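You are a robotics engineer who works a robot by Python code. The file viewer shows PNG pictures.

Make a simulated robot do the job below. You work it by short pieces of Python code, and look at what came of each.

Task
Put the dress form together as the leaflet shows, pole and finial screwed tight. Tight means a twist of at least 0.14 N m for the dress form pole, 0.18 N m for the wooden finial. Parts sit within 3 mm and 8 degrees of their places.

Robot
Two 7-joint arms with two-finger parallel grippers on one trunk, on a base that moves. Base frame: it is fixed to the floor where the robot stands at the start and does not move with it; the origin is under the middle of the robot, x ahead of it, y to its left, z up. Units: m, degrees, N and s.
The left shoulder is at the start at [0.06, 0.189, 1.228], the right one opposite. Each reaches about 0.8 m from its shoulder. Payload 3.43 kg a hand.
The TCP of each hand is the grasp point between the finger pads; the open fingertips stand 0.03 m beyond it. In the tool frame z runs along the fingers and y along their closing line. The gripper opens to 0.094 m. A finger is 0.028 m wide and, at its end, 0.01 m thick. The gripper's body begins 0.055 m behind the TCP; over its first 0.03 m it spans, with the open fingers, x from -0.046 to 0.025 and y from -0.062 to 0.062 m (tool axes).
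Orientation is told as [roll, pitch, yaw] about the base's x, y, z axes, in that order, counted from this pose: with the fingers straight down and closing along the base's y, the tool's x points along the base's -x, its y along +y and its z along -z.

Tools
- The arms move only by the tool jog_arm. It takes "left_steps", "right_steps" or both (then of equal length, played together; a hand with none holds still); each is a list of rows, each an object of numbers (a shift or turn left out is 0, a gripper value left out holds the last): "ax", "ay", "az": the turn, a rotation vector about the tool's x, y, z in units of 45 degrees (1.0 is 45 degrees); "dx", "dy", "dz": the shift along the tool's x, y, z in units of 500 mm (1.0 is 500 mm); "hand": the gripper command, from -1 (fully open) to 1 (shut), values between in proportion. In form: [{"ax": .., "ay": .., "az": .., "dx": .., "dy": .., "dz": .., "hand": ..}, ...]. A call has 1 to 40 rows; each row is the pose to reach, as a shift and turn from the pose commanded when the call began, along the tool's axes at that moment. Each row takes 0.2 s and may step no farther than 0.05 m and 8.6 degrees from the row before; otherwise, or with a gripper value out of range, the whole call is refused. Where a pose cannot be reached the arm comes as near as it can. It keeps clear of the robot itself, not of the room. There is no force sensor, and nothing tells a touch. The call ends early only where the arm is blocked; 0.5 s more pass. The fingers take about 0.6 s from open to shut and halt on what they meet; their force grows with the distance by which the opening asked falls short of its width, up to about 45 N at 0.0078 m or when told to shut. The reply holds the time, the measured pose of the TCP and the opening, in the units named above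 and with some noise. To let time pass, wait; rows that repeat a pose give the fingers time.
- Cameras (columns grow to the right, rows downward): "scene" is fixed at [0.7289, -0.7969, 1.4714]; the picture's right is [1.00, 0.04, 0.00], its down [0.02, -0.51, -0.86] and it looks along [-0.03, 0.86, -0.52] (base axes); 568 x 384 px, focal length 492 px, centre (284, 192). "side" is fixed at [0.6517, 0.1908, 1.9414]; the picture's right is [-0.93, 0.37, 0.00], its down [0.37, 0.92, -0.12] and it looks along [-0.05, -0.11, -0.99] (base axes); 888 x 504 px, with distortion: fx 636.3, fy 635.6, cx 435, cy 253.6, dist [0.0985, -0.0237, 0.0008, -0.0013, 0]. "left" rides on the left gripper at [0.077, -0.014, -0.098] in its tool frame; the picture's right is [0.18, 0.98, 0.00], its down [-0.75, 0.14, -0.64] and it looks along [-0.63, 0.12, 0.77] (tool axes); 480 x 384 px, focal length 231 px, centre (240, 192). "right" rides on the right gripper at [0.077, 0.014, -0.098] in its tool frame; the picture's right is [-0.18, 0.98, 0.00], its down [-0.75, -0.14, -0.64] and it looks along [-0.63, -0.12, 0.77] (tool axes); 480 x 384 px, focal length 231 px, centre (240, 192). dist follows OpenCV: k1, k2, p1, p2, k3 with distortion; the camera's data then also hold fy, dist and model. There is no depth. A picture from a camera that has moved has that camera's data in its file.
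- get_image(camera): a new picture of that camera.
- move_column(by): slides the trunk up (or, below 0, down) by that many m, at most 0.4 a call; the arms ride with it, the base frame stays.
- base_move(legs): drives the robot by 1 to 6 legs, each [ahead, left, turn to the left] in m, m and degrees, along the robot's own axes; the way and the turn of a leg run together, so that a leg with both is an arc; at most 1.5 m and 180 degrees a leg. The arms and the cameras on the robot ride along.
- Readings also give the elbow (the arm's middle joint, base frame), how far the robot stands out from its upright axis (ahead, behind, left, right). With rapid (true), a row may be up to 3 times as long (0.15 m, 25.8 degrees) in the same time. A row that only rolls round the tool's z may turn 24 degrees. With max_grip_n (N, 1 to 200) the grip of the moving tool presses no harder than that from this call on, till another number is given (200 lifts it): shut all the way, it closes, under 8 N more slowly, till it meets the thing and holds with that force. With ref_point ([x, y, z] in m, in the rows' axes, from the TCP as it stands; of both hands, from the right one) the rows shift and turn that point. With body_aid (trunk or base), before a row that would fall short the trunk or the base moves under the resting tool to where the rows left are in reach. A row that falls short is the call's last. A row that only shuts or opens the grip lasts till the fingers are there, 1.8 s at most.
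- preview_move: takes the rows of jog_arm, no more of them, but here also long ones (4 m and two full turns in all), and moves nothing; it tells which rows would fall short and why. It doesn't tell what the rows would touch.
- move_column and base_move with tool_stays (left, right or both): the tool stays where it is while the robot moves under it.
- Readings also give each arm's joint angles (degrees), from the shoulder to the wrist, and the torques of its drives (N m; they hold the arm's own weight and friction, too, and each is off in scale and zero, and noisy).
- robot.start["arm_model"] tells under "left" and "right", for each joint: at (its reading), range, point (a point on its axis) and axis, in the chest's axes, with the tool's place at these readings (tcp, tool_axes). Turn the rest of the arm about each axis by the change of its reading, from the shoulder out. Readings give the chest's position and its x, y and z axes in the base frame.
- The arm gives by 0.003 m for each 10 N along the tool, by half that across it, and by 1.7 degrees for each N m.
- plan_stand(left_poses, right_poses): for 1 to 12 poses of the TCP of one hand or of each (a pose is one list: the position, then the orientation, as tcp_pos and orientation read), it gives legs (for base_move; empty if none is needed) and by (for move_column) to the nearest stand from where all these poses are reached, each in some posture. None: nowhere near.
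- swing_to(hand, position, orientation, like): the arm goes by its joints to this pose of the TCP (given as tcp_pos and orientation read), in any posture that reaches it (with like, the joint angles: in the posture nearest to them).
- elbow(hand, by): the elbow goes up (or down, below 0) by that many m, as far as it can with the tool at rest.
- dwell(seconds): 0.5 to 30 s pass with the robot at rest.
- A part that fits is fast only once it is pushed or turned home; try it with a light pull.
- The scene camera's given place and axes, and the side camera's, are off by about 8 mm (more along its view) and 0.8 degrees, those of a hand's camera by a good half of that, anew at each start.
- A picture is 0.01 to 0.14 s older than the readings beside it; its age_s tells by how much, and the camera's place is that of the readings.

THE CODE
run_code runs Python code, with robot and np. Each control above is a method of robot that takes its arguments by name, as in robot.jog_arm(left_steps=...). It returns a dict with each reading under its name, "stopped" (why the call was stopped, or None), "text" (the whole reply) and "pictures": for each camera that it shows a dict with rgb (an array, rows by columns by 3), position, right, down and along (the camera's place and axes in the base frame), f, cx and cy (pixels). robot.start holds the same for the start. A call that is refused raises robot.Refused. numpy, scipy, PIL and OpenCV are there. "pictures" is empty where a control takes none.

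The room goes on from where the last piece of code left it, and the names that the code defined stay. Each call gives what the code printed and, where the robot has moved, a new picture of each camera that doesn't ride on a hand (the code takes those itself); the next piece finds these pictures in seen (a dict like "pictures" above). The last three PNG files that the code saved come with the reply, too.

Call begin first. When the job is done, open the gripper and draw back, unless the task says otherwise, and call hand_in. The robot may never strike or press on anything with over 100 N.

Request:
begin()

```text
The code runs in /workdir/runs/start0.
t: 0.0
left_tcp_pos: [0.4177, 0.1716, 1.0813]
left_orientation: [0.1, 0.2, 0.0]
left_grip_width: 0.0937
left_joint angles: [-2.7, 18.0, 18.4, 107.8, 0.0, 35.8, 2.7]
left_joint torques: [0.42, -12.18, -8.8, -4.26, 0.0, -0.19, 0.04]
left_elbow: [0.2303, 0.1814, 1.4867]
right_tcp_pos: [0.3182, -0.1439, 1.039]
right_orientation: [0.0, 0.1, 0.1]
right_grip_width: 0.0943
right_joint angles: [-9.9, 0.8, 39.8, 118.3, 0.0, 21.1, 9.9]
right_joint torques: [0.0, -7.29, -7.66, -2.55, 0.01, 0.03, -0.04]
right_elbow: [0.1925, -0.1681, 1.4816]
trunk travel left (down, up): [-0.8, 0.19]
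robot x, y, heading: [0.0006, -0.0003, -0.0]
stands out: [0.464, 0.23, 0.257, 0.265]
chest position: [0.0015, -0.0014, 1.2283]
chest axes: [[1.0, 0.0, -0.0012], [0.0, 1.0, -0.0001], [0.0012, 0.0001, 1.0]]
at 0 s; pictures: scene, side
```

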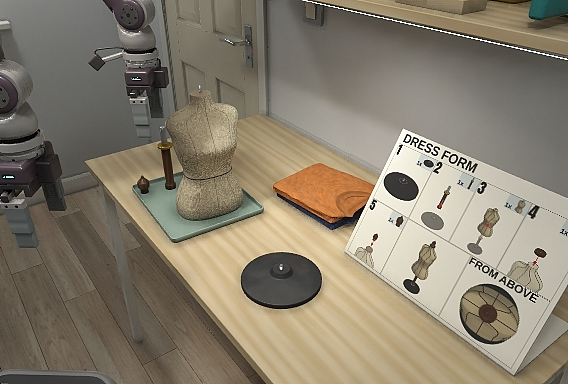

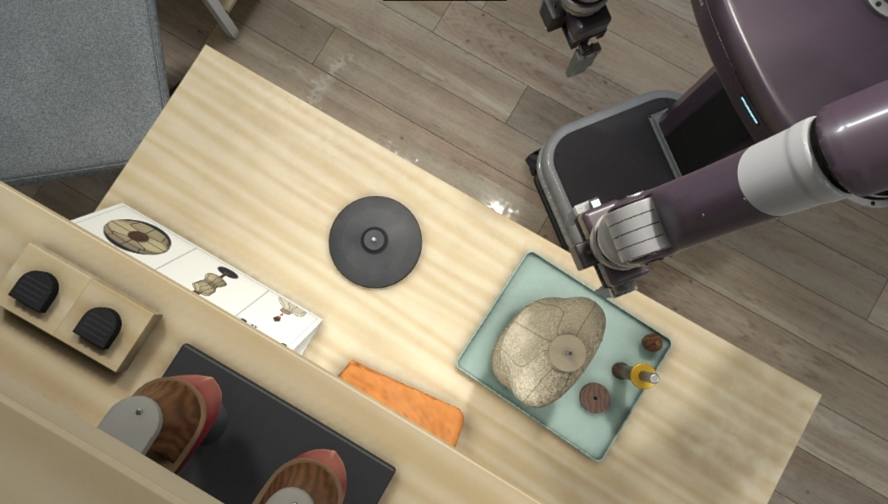

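```python
from PIL import Image
import cv2, json
print(robot.start.keys())
print(robot.start['arm_model'])
P=robot.start['pictures']
for k in P: print(k,{a:(b if a!='rgb' else b.shape) for a,b in P[k].items()})
def crop(img,box,s,name):
    im=Image.fromarray(img).crop(box); im=im.resize((int(im.width*s),int(im.height*s)),Image.LANCZOS); im.save(name)
crop(P['scene']['rgb'],(330,115,568,384),4,'a.png')
crop(P['scene']['rgb'],(120,70,340,320),4,'b.png')
crop(P['side']['rgb'],(440,230,700,480),4,'c.png')
```

```text
dict_keys(['stopped', 'text', 't', 'left_tcp_pos', 'left_orientation', 'left_grip_width', 'left_joint angles', 'left_joint torques', 'left_elbow', 'right_tcp_pos', 'right_orientation', 'right_grip_width', 'right_joint angles', 'right_joint torques', 'right_elbow', 'trunk travel left (down, up)', 'robot x, y, heading', 'stands out', 'chest position', 'chest axes', 'pictures', 'arm_model'])
{'left': {'at': [-2.65, 17.98, 18.4, 107.83, -0.01, 35.78, 2.66], 'range': [[-129.0, 129.0], [-18.0, 155.0], [-26.0, 95.0], [2.0, 147.0], [-164.0, 164.0], [-115.0, 55.0], [-172.0, 172.0]], 'point': [[0.0586, 0.1887, -0.0995], [0.0585, 0.1887, 0.0005], [0.1072, 0.1865, 0.1516], [0.229, 0.1808, 0.259], [0.3078, 0.1772, 0.2091], [0.4154, 0.1722, 0.0601], [0.4155, 0.1722, -0.0099]], 'axis': [[-0.0012, -0.0001, 1.0], [0.0463, 0.9989, 0.0001], [0.0463, 0.9989, 0.0001], [0.0463, 0.9989, 0.0001], [-0.5852, 0.027, 0.8104], [0.0464, 0.9989, 0.0002], [-0.0015, -0.0001, 1.0]], 'slides': [False, False, False, False, False, False, False], 'tcp': [0.4157, 0.1722, -0.1449], 'tool_axes': [[-1.0, 0.0, -0.0015], [0.0, 1.0, 0.0001], [0.0015, 0.0001, -1.0]]}, 'right': {'at': [-9.87, 0.81, 39.83, 118.28, -0.02, 21.07, 9.87], 'range': [[-129.0, 129.0], [-18.0, 155.0], [-26.0, 95.0], [2.0, 147.0], [-164.0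, 164.0], [-115.0, 55.0], [-172.0, 172.0]], 'point': [[0.0586, -0.1889, -0.0995], [0.0585, -0.1889, 0.0005], [0.0605, -0.1886, 0.1592], [0.1882, -0.1663, 0.2573], [0.2508, -0.1554, 0.1891], [0.3162, -0.1441, 0.0175], [0.3163, -0.1441, -0.0525]], 'axis': [[0.0012, 0.0001, -1.0], [-0.1714, 0.9852, -0.0001], [-0.1714, 0.9852, -0.0001], [-0.1714, 0.9852, -0.0001], [0.3556, 0.0617, -0.9326], [-0.1716, 0.9852, -0.0002], [0.0016, 0.0, -1.0]], 'slides': [False, False, False, False, False, False, False], 'tcp': [0.3165, -0.1441, -0.1875], 'tool_axes': [[-1.0, -0.0002, -0.0016], [-0.0002, 1.0, 0.0], [0.0016, 0.0, -1.0]]}}
scene {'position': array([ 0.7289, -0.7969,  1.4714]), 'right': array([0.9992, 0.0389, 0.    ]), 'down': array([ 0.02  , -0.5147, -0.8571]), 'along': array([-0.0333,  0.8565, -0.5151]), 'f': 492.3, 'cx': 284.0, 'cy': 192.0, 'age_s': 0.117, 'rgb': (384, 568, 3)}
right {'position': array([ 0.2407, -0.1304,  1.1362]), 'right': array([ 1.827e-01,  9.831e-01, -3.000e-04]), 'down': array([ 0.7536, -0.1398,  0.6422]), 'along': array([ 0.6313, -0.1177, -0.7665]), 'f': 230.7, 'cx': 240.0, 'cy': 192.0, 'age_s': 0.042, 'rgb': (384, 480, 3)}
left {'position': array([0.3414, 0.158 , 1.1795]), 'right': array([-1.837e-01,  9.830e-01, -7.000e-04]), 'down': array([0.7547, 0.1416, 0.6407]), 'along': array([ 0.6299,  0.1171, -0.7678]), 'f': 230.7, 'cx': 240.0, 'cy': 192.0, 'age_s': 0.03, 'rgb': (384, 480, 3)}
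side {'position': array([0.6517, 0.1908, 1.9414]), 'right': array([-0.9291,  0.3699,  0.    ]), 'down': array([ 0.3671,  0.922 , -0.1228]), 'along': array([-0.0454, -0.114 , -0.9924]), 'f': 636.3, 'cx': 435.0, 'cy': 253.6, 'fy': 635.6, 'dist': array([ 0.0985, -0.0237,  0.0008, -0.0013,  0.    ]), 'model': 'radial', 'age_s': 0.062, 'rgb': (504, 888, 3)}
at 0 s; pictures: a.png, b.png, c.png
```

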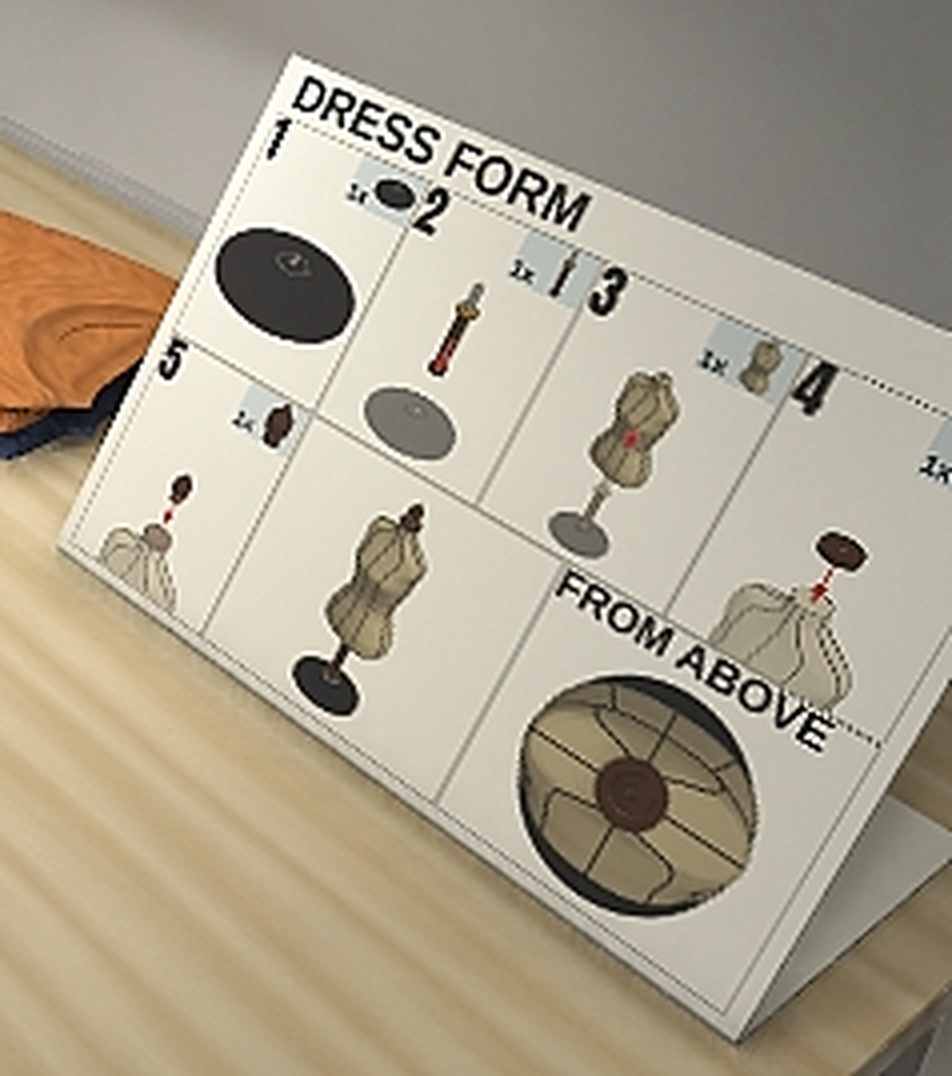

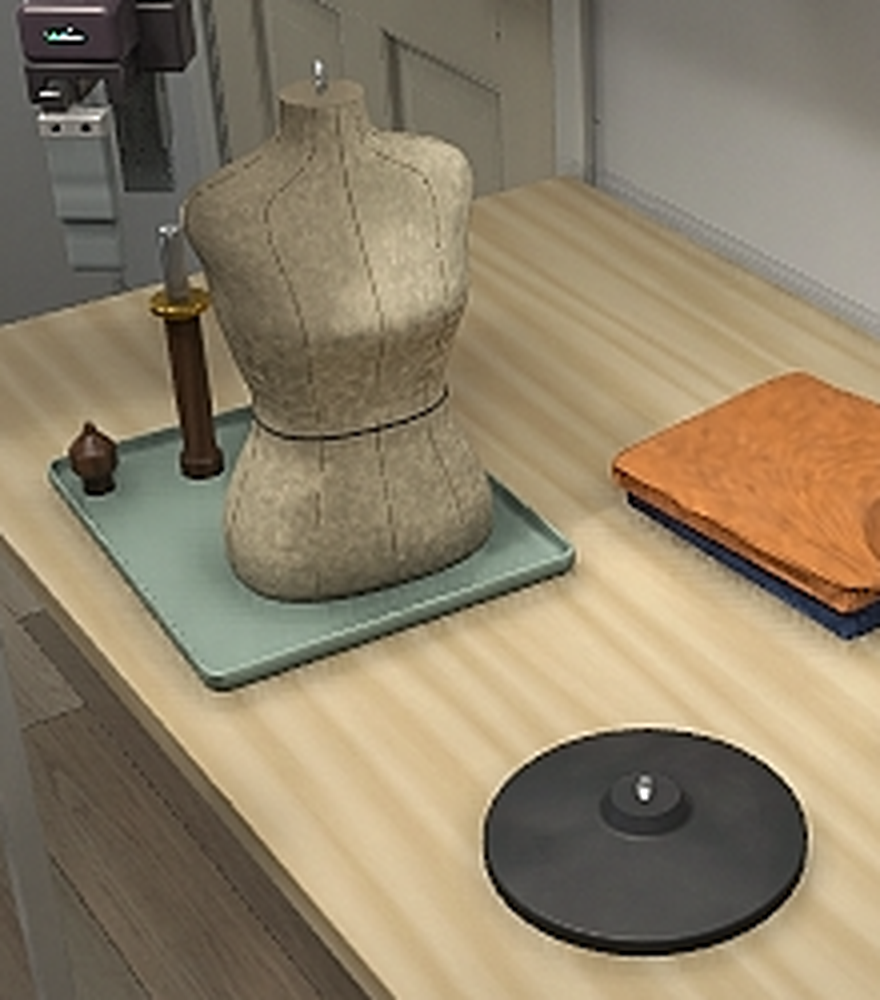

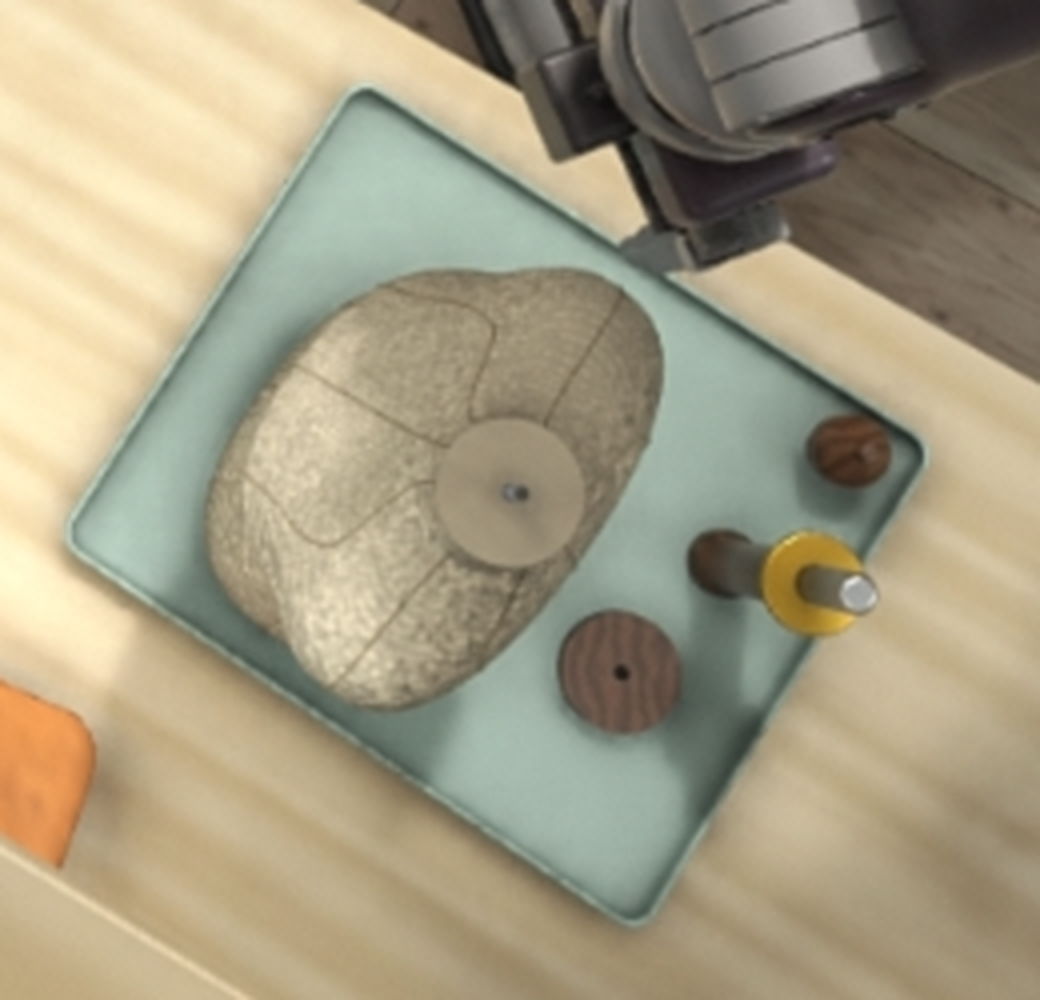

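```python
from scipy.spatial.transform import Rotation as Rot
def ray(c,u,v):
    if 'dist' in c:
        K=np.array([[c['f'],0,c['cx']],[0,c['fy'],c['cy']],[0,0,1]])
        x,y=cv2.undistortPoints(np.array([[[u,v]]],float),K,np.array(c['dist'],float))[0,0]
    else:
        x,y=(u-c['cx'])/c['f'],(v-c['cy'])/c['f']
    d=x*np.array(c['right'])+y*np.array(c['down'])+np.array(c['along'])
    return np.array(c['position']),d/np.linalg.norm(d)
def proj(c,p):
    p=np.atleast_2d(p)-np.array(c['position'])
    q=np.stack([p@c['right'],p@c['down'],p@c['along']],1)
    if 'dist' in c:
        K=np.array([[c['f'],0,c['cx']],[0,c['fy'],c['cy']],[0,0,1]])
        return cv2.projectPoints(q,np.zeros(3),np.zeros(3),K,np.array(c['dist'],float))[0][:,0]
    return np.stack([c['cx']+c['f']*q[:,0]/q[:,2],c['cy']+c['f']*q[:,1]/q[:,2]],1)
def tri(*obs):
    A=np.zeros((3,3));b=np.zeros(3);rs=[]
    for c,u,v in obs:
        o,d=ray(c,u,v);M=np.eye(3)-np.outer(d,d);A+=M;b+=M@o;rs.append((o,M))
    p=np.linalg.solve(A,b)
    return p,[round(float(np.linalg.norm(M@(p-o))),4) for o,M in rs]
def onz(c,u,v,z):
    o,d=ray(c,u,v);return o+d*(z-o[2])/d[2]
np.set_printoptions(precision=4,suppress=True)
sc,sd=P['scene'],P['side']
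for n,a,b in [('stud',(281,265.5),(374,239)),('neckstud',(199.5,86),(570,353.3)),('poletop',(162.3,127.5),(654.3,378.3)),('collar',(165,145.5),(643.5,376)),('finial',(142,176),(656,343)),('polebot',(170.5,187),(620,371)),
   ('traycorner1',(175,240),(530,252.5)),('traycorner2',(263,208),(457.5,364)),('traycorner3',(132.5,187),(671.5,343)),('tablecorner',(85,161),(821,396))]:
    print(n,*tri((sc,*a),(sd,*b)))
Image.fromarray(np.hstack([P['left']['rgb'],P['right']['rgb']])).resize((1920,768),Image.LANCZOS).save('a.png')
```

```text
stud [ 0.6917 -0.0031  0.8165] [0.0001, 0.0001]
neckstud [0.4966 0.28   1.1006] [0.0021, 0.0021]
poletop [0.368  0.3751 0.9548] [0.0017, 0.0017]
collar [0.3679 0.3756 0.9029] [0.0012, 0.0012]
finial [0.3034 0.3464 0.8249] [0.0017, 0.0017]
polebot [0.3677 0.3755 0.775 ] [0.0015, 0.0015]
traycorner1 [0.4373 0.1204 0.7831] [0.0011, 0.0011]
traycorner2 [0.6346 0.2575 0.7884] [0.0004, 0.0004]
traycorner3 [0.2648 0.3626 0.7803] [0.0012, 0.0012]
tablecorner [0.0592 0.5402 0.7649] [0.0017, 0.0017]
at 0 s; pictures: a.png
```

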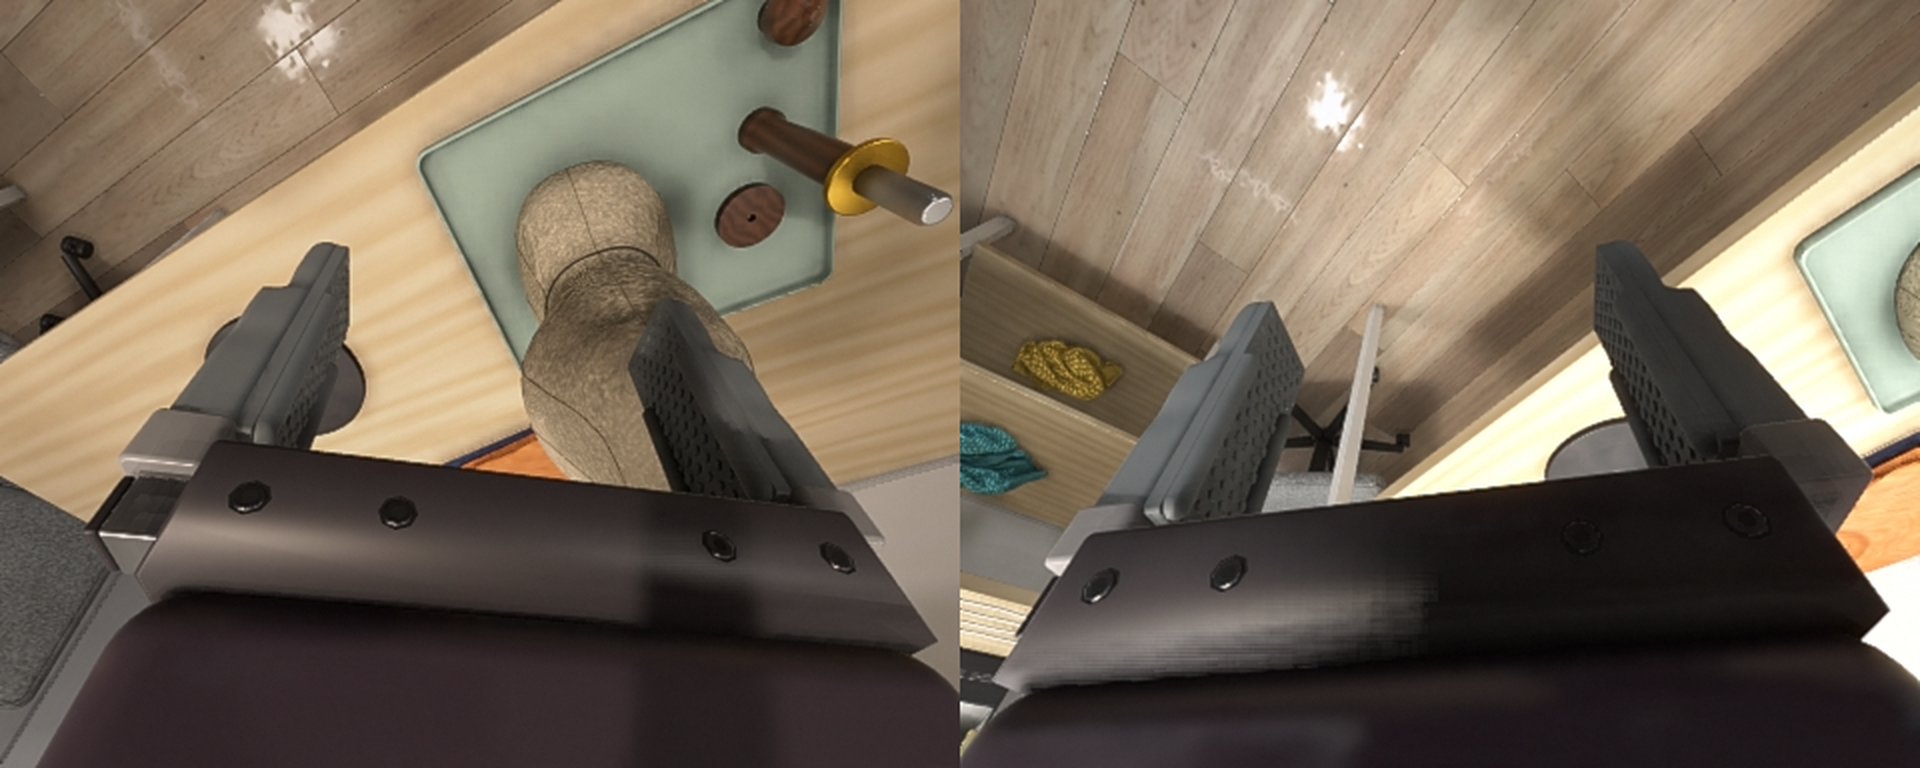

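```python
zt=0.768
for n,uv in [('tc1',(821,396)),('tc2',(207,45)),('te',(100,200)),('te2',(760,504)),('base',(375.5,241.5)),('baseL',(329,241)),('baseR',(422,241)),('cap',(595,398)),('capL',(579.5,398)),('capR',(610.5,398)),('finial',(650,342)),('leaf',(310,345))]:
    print(n,onz(sd,*uv,zt+0.01 if n[0] in 'bcf' else zt))
for n,uv in [('backcorner',(264,114)),('leafL',(345,252)),('leafR',(514,375))]:
    print(n,onz(sc,*uv,zt))
print('leaf top',tri((sc,403.5,128.5),(sd,322,320)))
# shelf front edge: plane from side camera, intersect with scene rays
o,d1=ray(sd,0,182);_,d2=ray(sd,565,503);n=np.cross(d1,d2)
for uv in [(330,2),(450,28),(567,53)]:
    o2,d=ray(sc,*uv);t=n@(o-o2)/(n@d);print('shelf',o2+t*d)
crop(sd['rgb'],(480,0,888,330),3,'a.png')
crop(P['left']['rgb'],(350,40,480,130),8,'b.png')
crop(sd['rgb'],(320,190,430,295),8,'c.png')
```

```text
tc1 [0.0625 0.5395 0.768 ]
tc2 [ 0.8515 -0.4742  0.768 ]
te [ 1.1304 -0.2627  0.768 ]
te2 [0.2395 0.6649 0.768 ]
base [ 0.6921 -0.0044  0.778 ]
baseL [ 0.7711 -0.0368  0.778 ]
baseR [0.6121 0.0265 0.778 ]
cap [0.4302 0.4022 0.778 ]
capL [0.4556 0.3923 0.778 ]
capR [0.4048 0.412  0.778 ]
finial [0.2997 0.3478 0.778 ]
leaf [0.8705 0.1275 0.768 ]
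backcorner [0.586  0.9397 0.768 ]
leafL [0.8344 0.1098 0.768 ]
leafR [ 1.1009 -0.2204  0.768 ]
leaf top (array([0.8582, 0.1073, 1.0719]), [0.0706, 0.0706])
shelf [0.7763 0.1615 1.3046]
shelf [ 0.9433 -0.0452  1.3056]
shelf [ 1.0517 -0.1795  1.3068]
at 0 s; pictures: a.png, b.png, c.png
```

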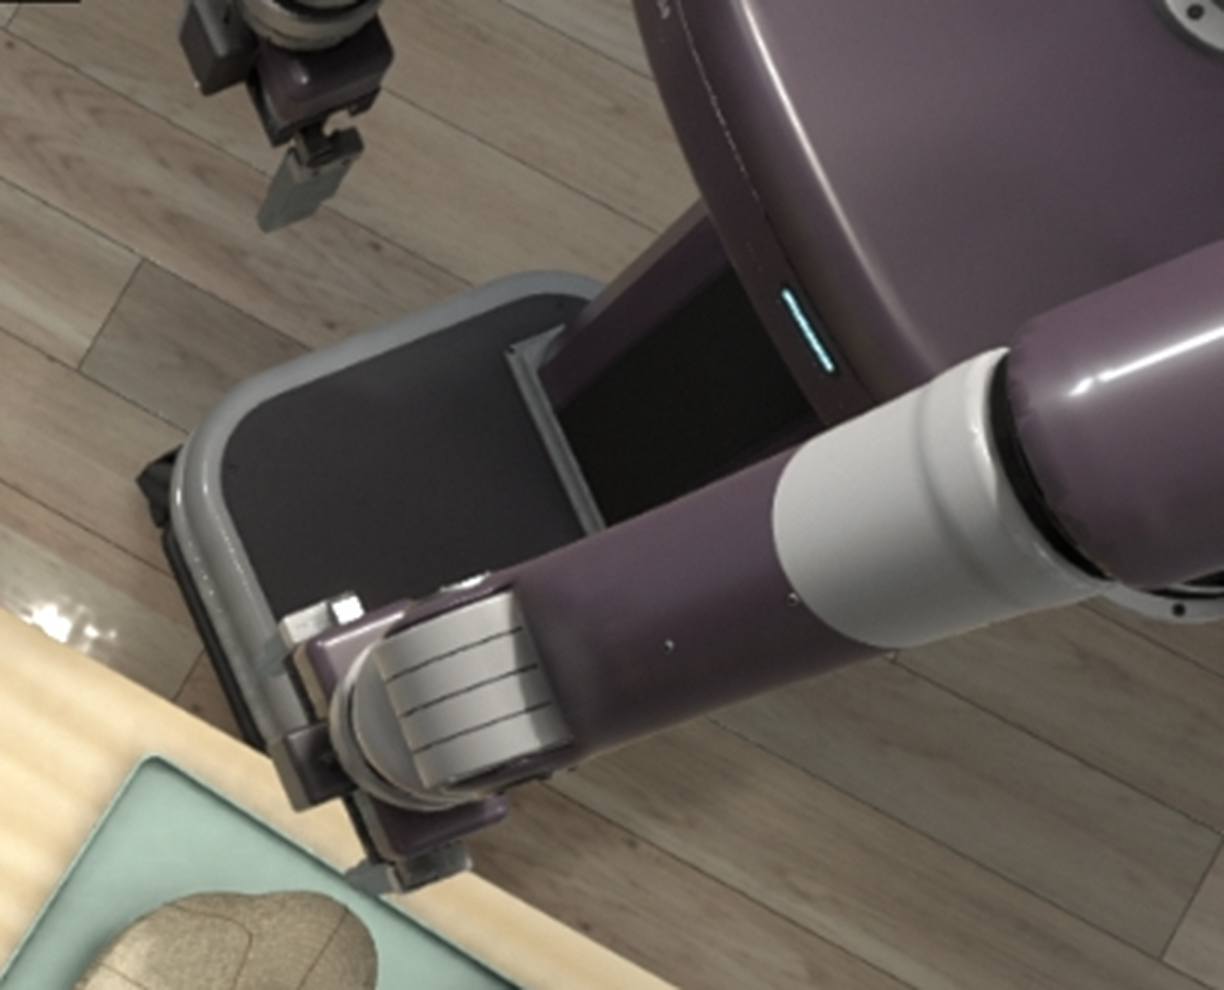

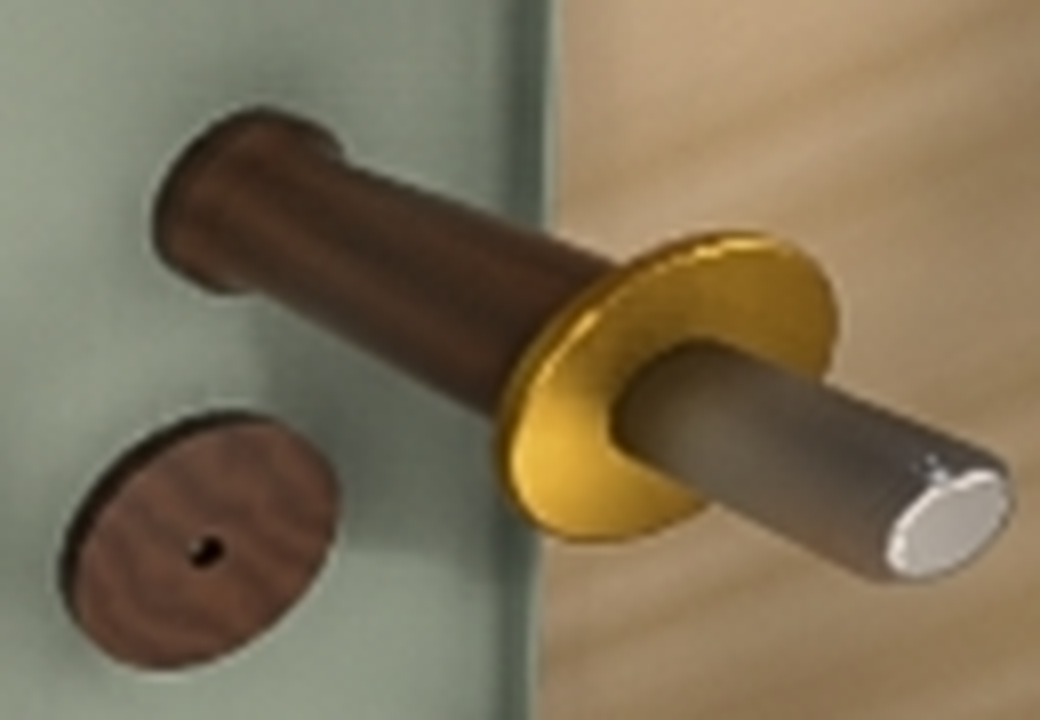

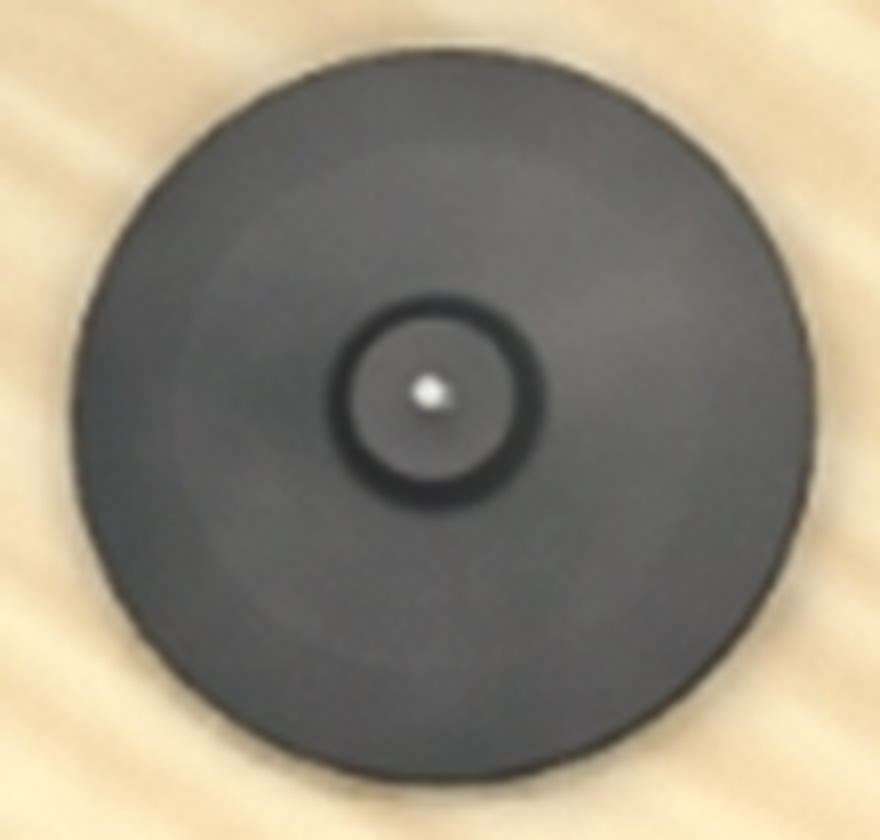

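```python
from scipy.optimize import least_squares
R0=np.diag([-1.,1,-1])
def o2R(o): return Rot.from_euler('xyz',o,degrees=True).as_matrix()@R0
def R2o(R): return Rot.from_matrix(R@R0.T).as_euler('xyz',degrees=True)
def Rz(a): return Rot.from_euler('z',a,degrees=True).as_matrix()
def Ry(a): return Rot.from_euler('y',a,degrees=True).as_matrix()
def Rx(a): return Rot.from_euler('x',a,degrees=True).as_matrix()
HD=37.9; TT=Rz(HD)
def W(n,l,z): return TT@np.array([n,l,z],float)
def Tb(p): return TT.T@np.array(p)
AM=robot.start['arm_model']
def fk(h,q,full=False):
    m=AM[h];R=np.eye(3);t=np.zeros(3);pts=[];axs=[]
    for i in range(7):
        a=np.array(m['axis'][i]);a=a/np.linalg.norm(a);p=np.array(m['point'][i])
        pts.append(R@p+t);axs.append(R@a)
        Ri=Rot.from_rotvec(a*np.radians(q[i]-m['at'][i])).as_matrix()
        t=R@(p-Ri@p)+t;R=R@Ri
    out=(R@np.array(m['tcp'])+t,R@np.array(m['tool_axes']).T)
    return out+(np.array(pts),np.array(axs)) if full else out
def ik(h,p,R,q0=None,tries=6):
    m=AM[h];lo,hi=np.array(m['range']).T;best=None
    rng=np.random.default_rng(0)
    for k in range(tries):
        qs=np.clip(np.array(q0 if q0 is not None else m['at'],float),lo+1,hi-1) if k==0 else lo+(hi-lo)*rng.uniform(.15,.85,7)
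        def f(q):
            pp,RR=fk(h,q)
            return np.r_[(pp-p)*1000,Rot.from_matrix(RR@R.T).as_rotvec()*300,0.002*(q-(lo+hi)/2)/(hi-lo)*100]
        r=least_squares(f,qs,bounds=(lo,hi),max_nfev=60)
        e=np.linalg.norm(r.fun[:6])
        if best is None or e<best[0]:best=(e,r.x)
        if e<0.3:break
    return best
# stand: facing table at (n0,l0), chest height zc
def test(h,n0,l0,zc,pt,R):
    e,q=ik(h,np.array(pt)-[n0,l0,zc],R,tries=2);return round(e,1),np.round(q)
for n0,l0 in [(0.05,-0.36),(0.10,-0.40)]:
    print(n0,l0)
    for nm,pt,zc in [('pole',(.521,.07,.93),1.3),('cap',(.586,.053,.80),1.25),('fin',(.452,.087,.82),1.25),('neck',(.564,-.084,1.09),1.41),('neckup',(.564,-.084,1.33),1.41),('asm',(.544,-.427,.96),1.41),('asmtop',(.544,-.427,1.33),1.41),('asmtop2',(.544,-.427,1.38),1.41)]:
        print(nm,test('left',n0,l0,zc,pt,R0))
```

```text
0.05 -0.36
pole (np.float64(0.0), array([ 30.,  65.,  19.,  63.,  -0.,  32., -30.]))
cap (np.float64(0.0), array([ 25.,  98.,   3.,  32.,  -0.,  47., -25.]))
fin (np.float64(0.0), array([ 37.,  68.,  24.,  67.,  -0.,  20., -37.]))
neck (np.float64(0.0), array([ 11.,  54.,  23.,  71.,  -0.,  32., -11.]))
neckup (np.float64(8.5), array([ 11.,  41., -12.,  95.,  -0.,  55., -11.]))
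asm (np.float64(0.0), array([-30.,  89.,  10.,  43.,   0.,  38.,  30.]))
asmtop (np.float64(25.4), array([-30.,  46., -12.,  88.,   0.,  55.,  30.]))
asmtop2 (np.float64(47.1), array([-30.,  40., -12.,  90.,   0.,  55.,  30.]))
0.1 -0.4
pole (np.float64(0.0), array([ 38.,  62.,  22.,  68.,  -0.,  28., -38.]))
cap (np.float64(0.0), array([ 32.,  88.,  10.,  44.,  -0.,  37., -32.]))
fin (np.float64(0.0), array([ 45.,  67.,  26.,  70.,  -0.,  18., -45.]))
neck (np.float64(0.0), array([ 17.,  48.,  27.,  81.,  -0.,  25., -17.]))
neckup (np.float64(0.0), array([ 17.,  22.,  16.,  87.,  -0.,  55., -17.]))
asm (np.float64(0.0), array([-29.,  74.,  22.,  61.,   0.,  22.,  29.]))
asmtop (np.float64(0.0), array([-29.,  38., -12.,  99.,   0.,  55.,  29.]))
asmtop2 (np.float64(24.8), array([-29.,  32., -12., 101.,   0.,  55.,  29.]))
at 0 s; pictures: none, as the robot has not moved
```

```python
print('chair',Tb(onz(sd,165,60,0.5)),Tb(onz(sd,160,5,0.5)),'leg',Tb(onz(sd,235,33,0.0)),'basefront',onz(sd,540,150,0.25),onz(sd,530,160,0.05))
r=robot.move_column(by=0.185);print(r['text'])
r=robot.base_move(legs=[[0.18,-0.3,0],[0,0,37.9]]);print(r['text'])
```

```text
chair [ 0.4035 -1.1069  0.5   ] [ 0.2975 -1.1866  0.5   ] leg [ 0.1382 -1.268   0.    ] basefront [ 0.2035 -0.162   0.25  ] [ 0.1906 -0.1863  0.05  ]
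t: 2.8
left_tcp_pos: [0.4175, 0.1729, 1.2662]
left_orientation: [0.1, 0.2, 0.0]
left_grip_width: 0.0937
left_joint angles: [-2.6, 18.1, 17.6, 108.1, 0.0, 36.2, 2.6]
left_joint torques: [0.81, -12.36, -8.51, -4.21, 0.03, -0.12, 0.07]
left_elbow: [0.2284, 0.1804, 1.6693]
right_tcp_pos: [0.3193, -0.144, 1.2235]
right_orientation: [0.0, 0.1, 0.1]
right_grip_width: 0.0943
right_joint angles: [-9.9, 0.5, 39.7, 118.2, 0.0, 21.6, 9.9]
right_joint torques: [-0.11, -7.83, -7.4, -2.2, 0.03, 0.11, -0.01]
right_elbow: [0.187, -0.1662, 1.6657]
trunk travel left (down, up): [-0.985, 0.005]
robot x, y, heading: [0.0006, -0.0003, -0.0]
stands out: [0.465, 0.23, 0.257, 0.265]
chest position: [0.0025, 0.0005, 1.4094]
chest axes: [[1.0, 0.0, -0.0013], [0.0, 1.0, -0.0001], [0.0013, 0.0001, 1.0]]
t: 6.7
left_tcp_pos: [0.4092, 0.1015, 1.2663]
left_orientation: [-0.1, 0.1, 37.7]
left_grip_width: 0.0937
left_joint angles: [-2.6, 18.0, 17.6, 108.1, 0.1, 36.2, 2.5]
left_joint torques: [0.03, -11.13, -9.1, -4.46, -0.04, -0.11, 0.11]
left_elbow: [0.2567, -0.0055, 1.6709]
right_tcp_pos: [0.5244, -0.2078, 1.2249]
right_orientation: [0.0, 0.1, 37.7]
right_grip_width: 0.0943
right_joint angles: [-9.9, 0.4, 39.7, 118.3, -0.1, 21.7, 10.0]
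right_joint torques: [0.08, -7.23, -7.12, -2.56, 0.09, -0.03, -0.09]
right_elbow: [0.4344, -0.3066, 1.6681]
trunk travel left (down, up): [-0.982, 0.008]
robot x, y, heading: [0.1834, -0.2913, 37.7]
stands out: [0.465, 0.255, 0.258, 0.264]
chest position: [0.1848, -0.2888, 1.4102]
chest axes: [[0.7915, 0.6112, -0.0012], [-0.6112, 0.7915, -0.0008], [0.0004, 0.0013, 1.0]]
at 7 s; pictures: scene, side
```

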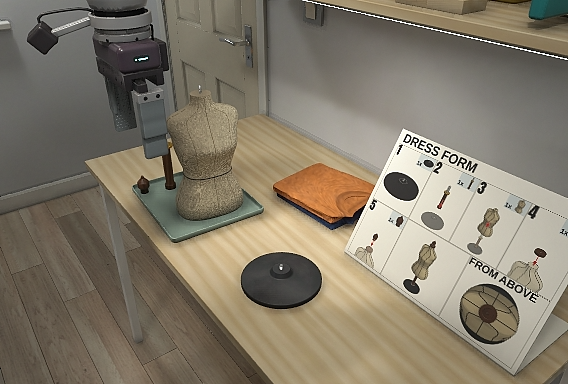

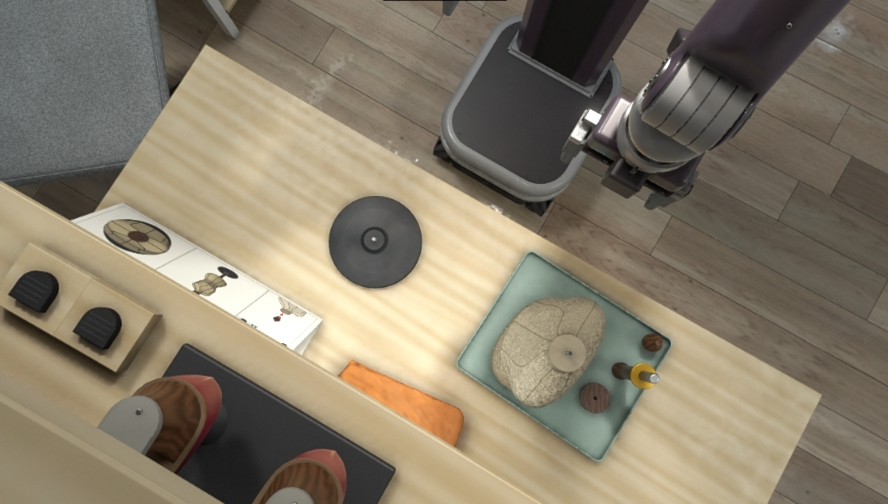

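```python
r=robot.base_move(legs=[[0.16,-0.06,0]]);print(r['text'])
LAST={}
def note(r):
    LAST['r']=r;return r
def pose(h,r=None):
    r=r or LAST['r'];return np.array(r[h+'_tcp_pos']),o2R(r[h+'_orientation'])
rs=[note(robot.get_image(camera='left')) for i in range(8)]
print(rs[0]['text'])
for k in ['left_tcp_pos','left_orientation','left_joint torques','left_joint angles','left_grip_width','chest position','t']:
    a=np.array([x[k] for x in rs]);print(k,a.mean(0),a.std(0))
print([x['pictures']['left']['position'] for x in rs])
```

```text
t: 8.8
left_tcp_pos: [0.5746, 0.1528, 1.2654]
left_orientation: [0.0, 0.2, 37.8]
left_grip_width: 0.0937
left_joint angles: [-2.7, 18.0, 17.6, 108.2, 0.0, 36.2, 2.7]
left_joint torques: [0.63, -12.56, -8.82, -4.34, 0.01, -0.19, 0.11]
left_elbow: [0.4183, 0.0423, 1.6703]
right_tcp_pos: [0.6917, -0.1594, 1.2232]
right_orientation: [0.1, 0.2, 37.8]
right_grip_width: 0.0943
right_joint angles: [-9.8, 0.3, 39.7, 118.4, 0.0, 21.7, 9.8]
right_joint torques: [-0.35, -7.63, -6.91, -2.55, -0.02, -0.03, 0.03]
right_elbow: [0.6025, -0.2575, 1.6671]
trunk travel left (down, up): [-0.982, 0.008]
robot x, y, heading: [0.3473, -0.2398, 37.7]
stands out: [0.466, 0.259, 0.263, 0.266]
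chest position: [0.3526, -0.239, 1.4095]
chest axes: [[0.7899, 0.6132, -0.0024], [-0.6132, 0.7899, 0.0003], [0.002, 0.0012, 1.0]]
taken
Traceback (most recent call last):
  File "code6", line 11, in <module>
    a=np.array([x[k] for x in rs]);print(k,a.mean(0),a.std(0))
                ~^^^
KeyError: 'left_tcp_pos'
at 9 s; pictures: scene, side
```

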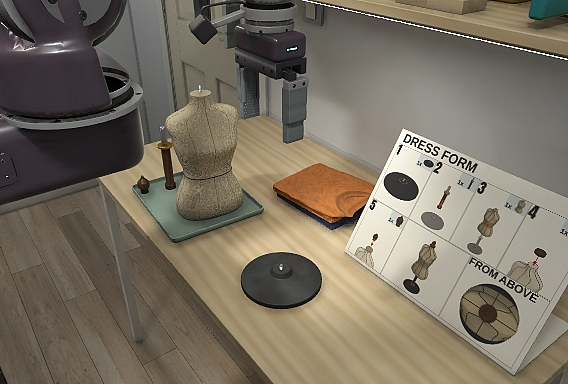

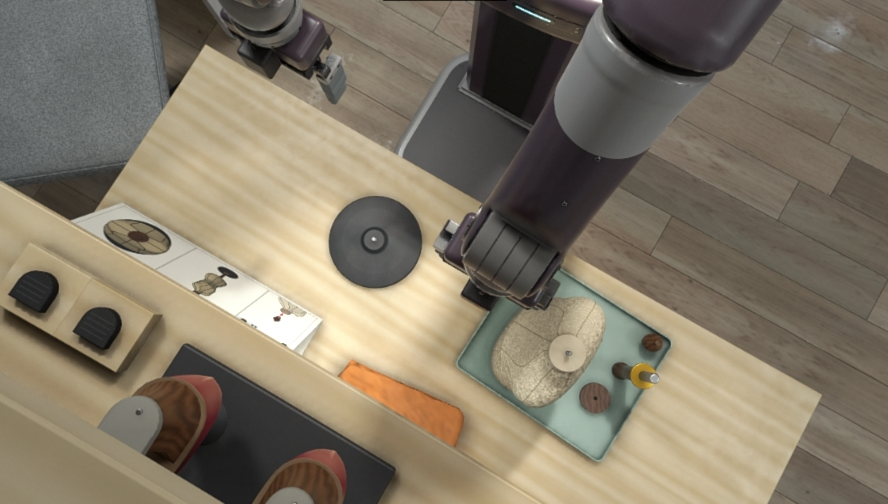

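```python
print(rs[0].keys())
print(np.array([x['pictures']['left']['position'] for x in rs]))
print(np.array([x['pictures']['left']['along'] for x in rs]))
rs=[note(robot.dwell(seconds=0.5)) for i in range(10)]
for k in ['left_tcp_pos','left_orientation','left_joint torques','left_joint angles','left_grip_width','chest position','right_tcp_pos','right_joint torques','t']:
    a=np.array([x[k] for x in rs]);print(k,a.mean(0),a.std(0))
print(rs[0]['pictures'].keys())
```

```text
dict_keys(['stopped', 'text', 'taken', 'pictures'])
[[0.5235 0.0937 1.3642]
 [0.5235 0.0937 1.3642]
 [0.5235 0.0937 1.3642]
 [0.5235 0.0937 1.3642]
 [0.5235 0.0937 1.3642]
 [0.5235 0.0937 1.3642]
 [0.5235 0.0937 1.3642]
 [0.5235 0.0937 1.3642]]
[[ 0.4238  0.479  -0.7687]
 [ 0.4238  0.479  -0.7687]
 [ 0.4238  0.479  -0.7687]
 [ 0.4238  0.479  -0.7687]
 [ 0.4238  0.479  -0.7687]
 [ 0.4238  0.479  -0.7687]
 [ 0.4238  0.479  -0.7687]
 [ 0.4238  0.479  -0.7687]]
left_tcp_pos [0.574  0.1513 1.2669] [0.0004 0.0003 0.0003]
left_orientation [ 0.    0.11 37.8 ] [0.   0.03 0.  ]
left_joint torques [  0.52  -11.992  -8.898  -4.391   0.015  -0.152   0.09 ] [0.2414 0.2165 0.1995 0.1594 0.0254 0.0366 0.0392]
left_joint angles [ -2.6   18.02  17.6  108.09   0.    36.28   2.6 ] [0.   0.04 0.   0.03 0.   0.04 0.  ]
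left_grip_width 0.0937 0.0
chest position [ 0.35   -0.2404  1.4108] [0.0003 0.0003 0.0001]
right_tcp_pos [ 0.6897 -0.1591  1.2235] [0.0004 0.0001 0.0003]
right_joint torques [ 0.045 -7.226 -7.261 -2.553  0.026  0.03  -0.039] [0.1414 0.276  0.158  0.1084 0.0201 0.0341 0.0192]
t 11.610000000000003 1.4781407240178452
dict_keys([])
at 14 s; pictures: scene, side
```

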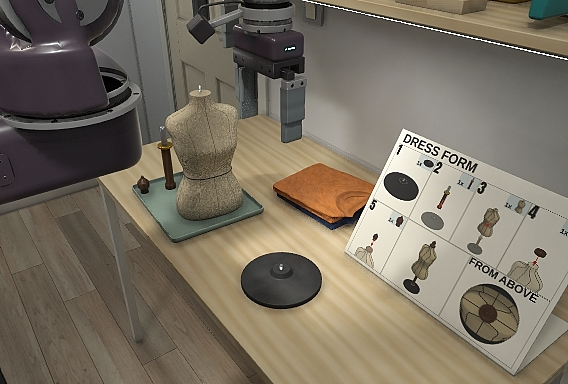

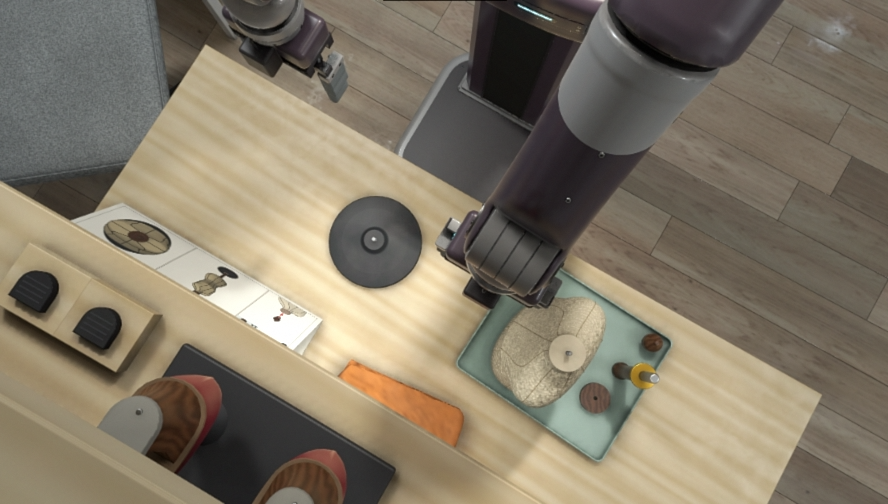

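```python
def camR(c): return np.stack([c['right'],c['down'],c['along']],1)
def img(cam): return robot.get_image(camera=cam)['pictures'][cam]
# nominal camera-in-tool
CT={}
for h in ['left','right']:
    c=img(h);p=np.mean([x[h+'_tcp_pos'] for x in rs],0);R=o2R(np.mean([x[h+'_orientation'] for x in rs],0))
    CT[h]=(R.T@(c['position']-p),R.T@camR(c));print(h,CT[h])
CMD={h:pose(h) for h in ['left','right']}
def OT(yaw=0,pitch=0,roll=0): return TT@Rz(yaw)@Ry(-pitch)@R0@Rz(roll)
def row(h,p,R,hand=None):
    p0,Rc=CMD[h];d=Rc.T@(p-p0)/0.5;a=np.degrees(Rot.from_matrix(Rc.T@R).as_rotvec())/45
    r=dict(dx=float(d[0]),dy=float(d[1]),dz=float(d[2]),ax=float(a[0]),ay=float(a[1]),az=float(a[2]))
    if hand is not None:r['hand']=float(hand)
    return r
def path(p0,Ra,p,R,step=0.025,astep=6):
    rv=Rot.from_matrix(Ra.T@R).as_rotvec()
    n=int(max(1,np.ceil(np.linalg.norm(p-p0)/step),np.ceil(np.degrees(np.linalg.norm(rv))/astep)))
    return [(p0+(p-p0)*k/n,Ra@Rot.from_rotvec(rv*k/n).as_matrix()) for k in range(1,n+1)]
def play(h,pts,hand=None,quiet=False,**kw):
    for i in range(0,len(pts),40):
        ch=pts[i:i+40]
        r=note(robot.jog_arm(**{h+'_steps':[row(h,p,R,hand) for p,R in ch]},**kw))
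        CMD[h]=ch[-1]
        if r['stopped']:
            print('STOPPED',r['stopped']);print(r['text']);CMD[h]=pose(h);raise RuntimeError('stopped')
    if not quiet: st(h)
    return r
def st(h):
    r=LAST['r'];p,R=pose(h);pc,Rc=CMD[h]
    print(h,'t',r['t'],'T',Tb(p),'err mm',np.round(Tb(p-pc)*1000,1),'rot',np.round(np.degrees(TT.T@Rot.from_matrix(R@Rc.T).as_rotvec()),1),'w',r[h+'_grip_width'],'q',r[h+'_joint angles'],'tau',r[h+'_joint torques'])
def goto(h,p=None,R=None,step=0.025,astep=6,hand=None,quiet=False,**kw):
    p0,Ra=CMD[h];p=p0 if p is None else np.array(p,float);R=Ra if R is None else R
    return play(h,path(p0,Ra,p,R,step,astep),hand,quiet,**kw)
def rel(h,dn=0,dl=0,dz=0,**kw): return goto(h,CMD[h][0]+W(dn,dl,dz),**kw)
def prev(h,p,R):
    r=robot.preview_move(**{h+'_steps':[row(h,a,b) for a,b in path(*CMD[h],np.array(p),R,0.045,8)][:40]});print(r['text'])
def grip(h,v,**kw): return play(h,[CMD[h]],hand=v,**kw)
def wv(w): return float(np.clip(1-2*w/0.094,-1,1))
def show(c,name,s=2,box=None): crop(c['rgb'],box or (0,0,c['rgb'].shape[1],c['rgb'].shape[0]),s,name)
prev('right',W(0.62,-0.64,0.99),OT(0,45))
```

```text
left (array([ 0.0765, -0.0121, -0.0984]), array([[ 0.1845, -0.753 , -0.6315],
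       [ 0.9828,  0.1425,  0.1172],
       [ 0.0017, -0.6422,  0.7664]]))
right (array([ 0.0782,  0.0142, -0.0971]), array([[-0.1831, -0.7528, -0.6323],
       [ 0.9831, -0.1395, -0.1184],
       [ 0.001 , -0.6433,  0.7656]]))
every row is in reach
at 14 s; pictures: scene, side
```

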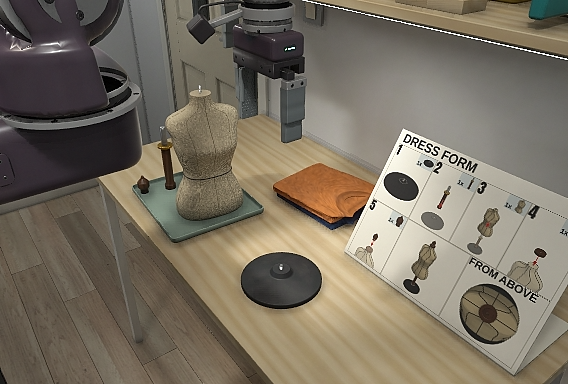

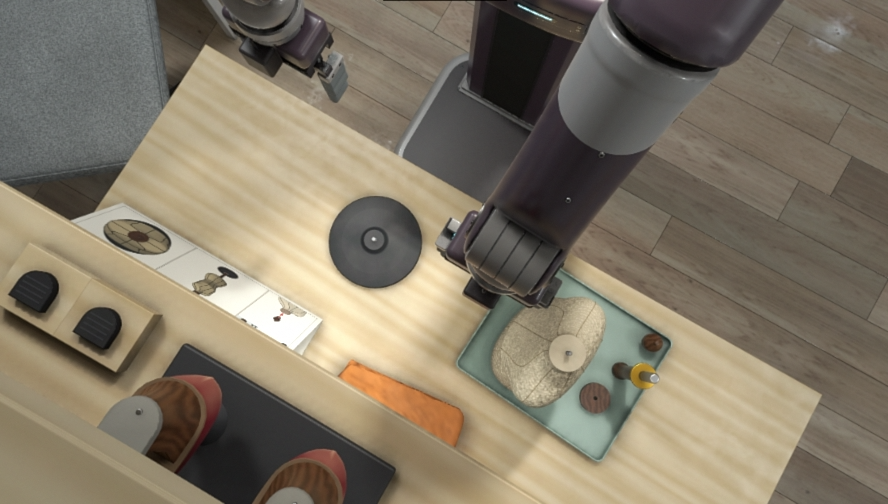

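```python
goto('right',W(0.63,-0.62,1.0),OT(0,45))
c=img('right');show(c,'a.png',3)
p,R=pose('right');print(R.T@(c['position']-p))
```

```text
right t 16.5 T [ 0.5404 -0.586   1.1151] err mm [-89.6  34.  115.1] rot [ 0.2 22.7  0. ] w 0.0943 q [-1.8, -9.1, 96.4, 69.5, -32.0, 1.0, 33.6] tau [-0.21, -7.73, -8.84, -3.18, -0.02, -0.29, 0.0]
[ 0.0788  0.0157 -0.0964]
at 16 s; pictures: scene, side, a.png
```

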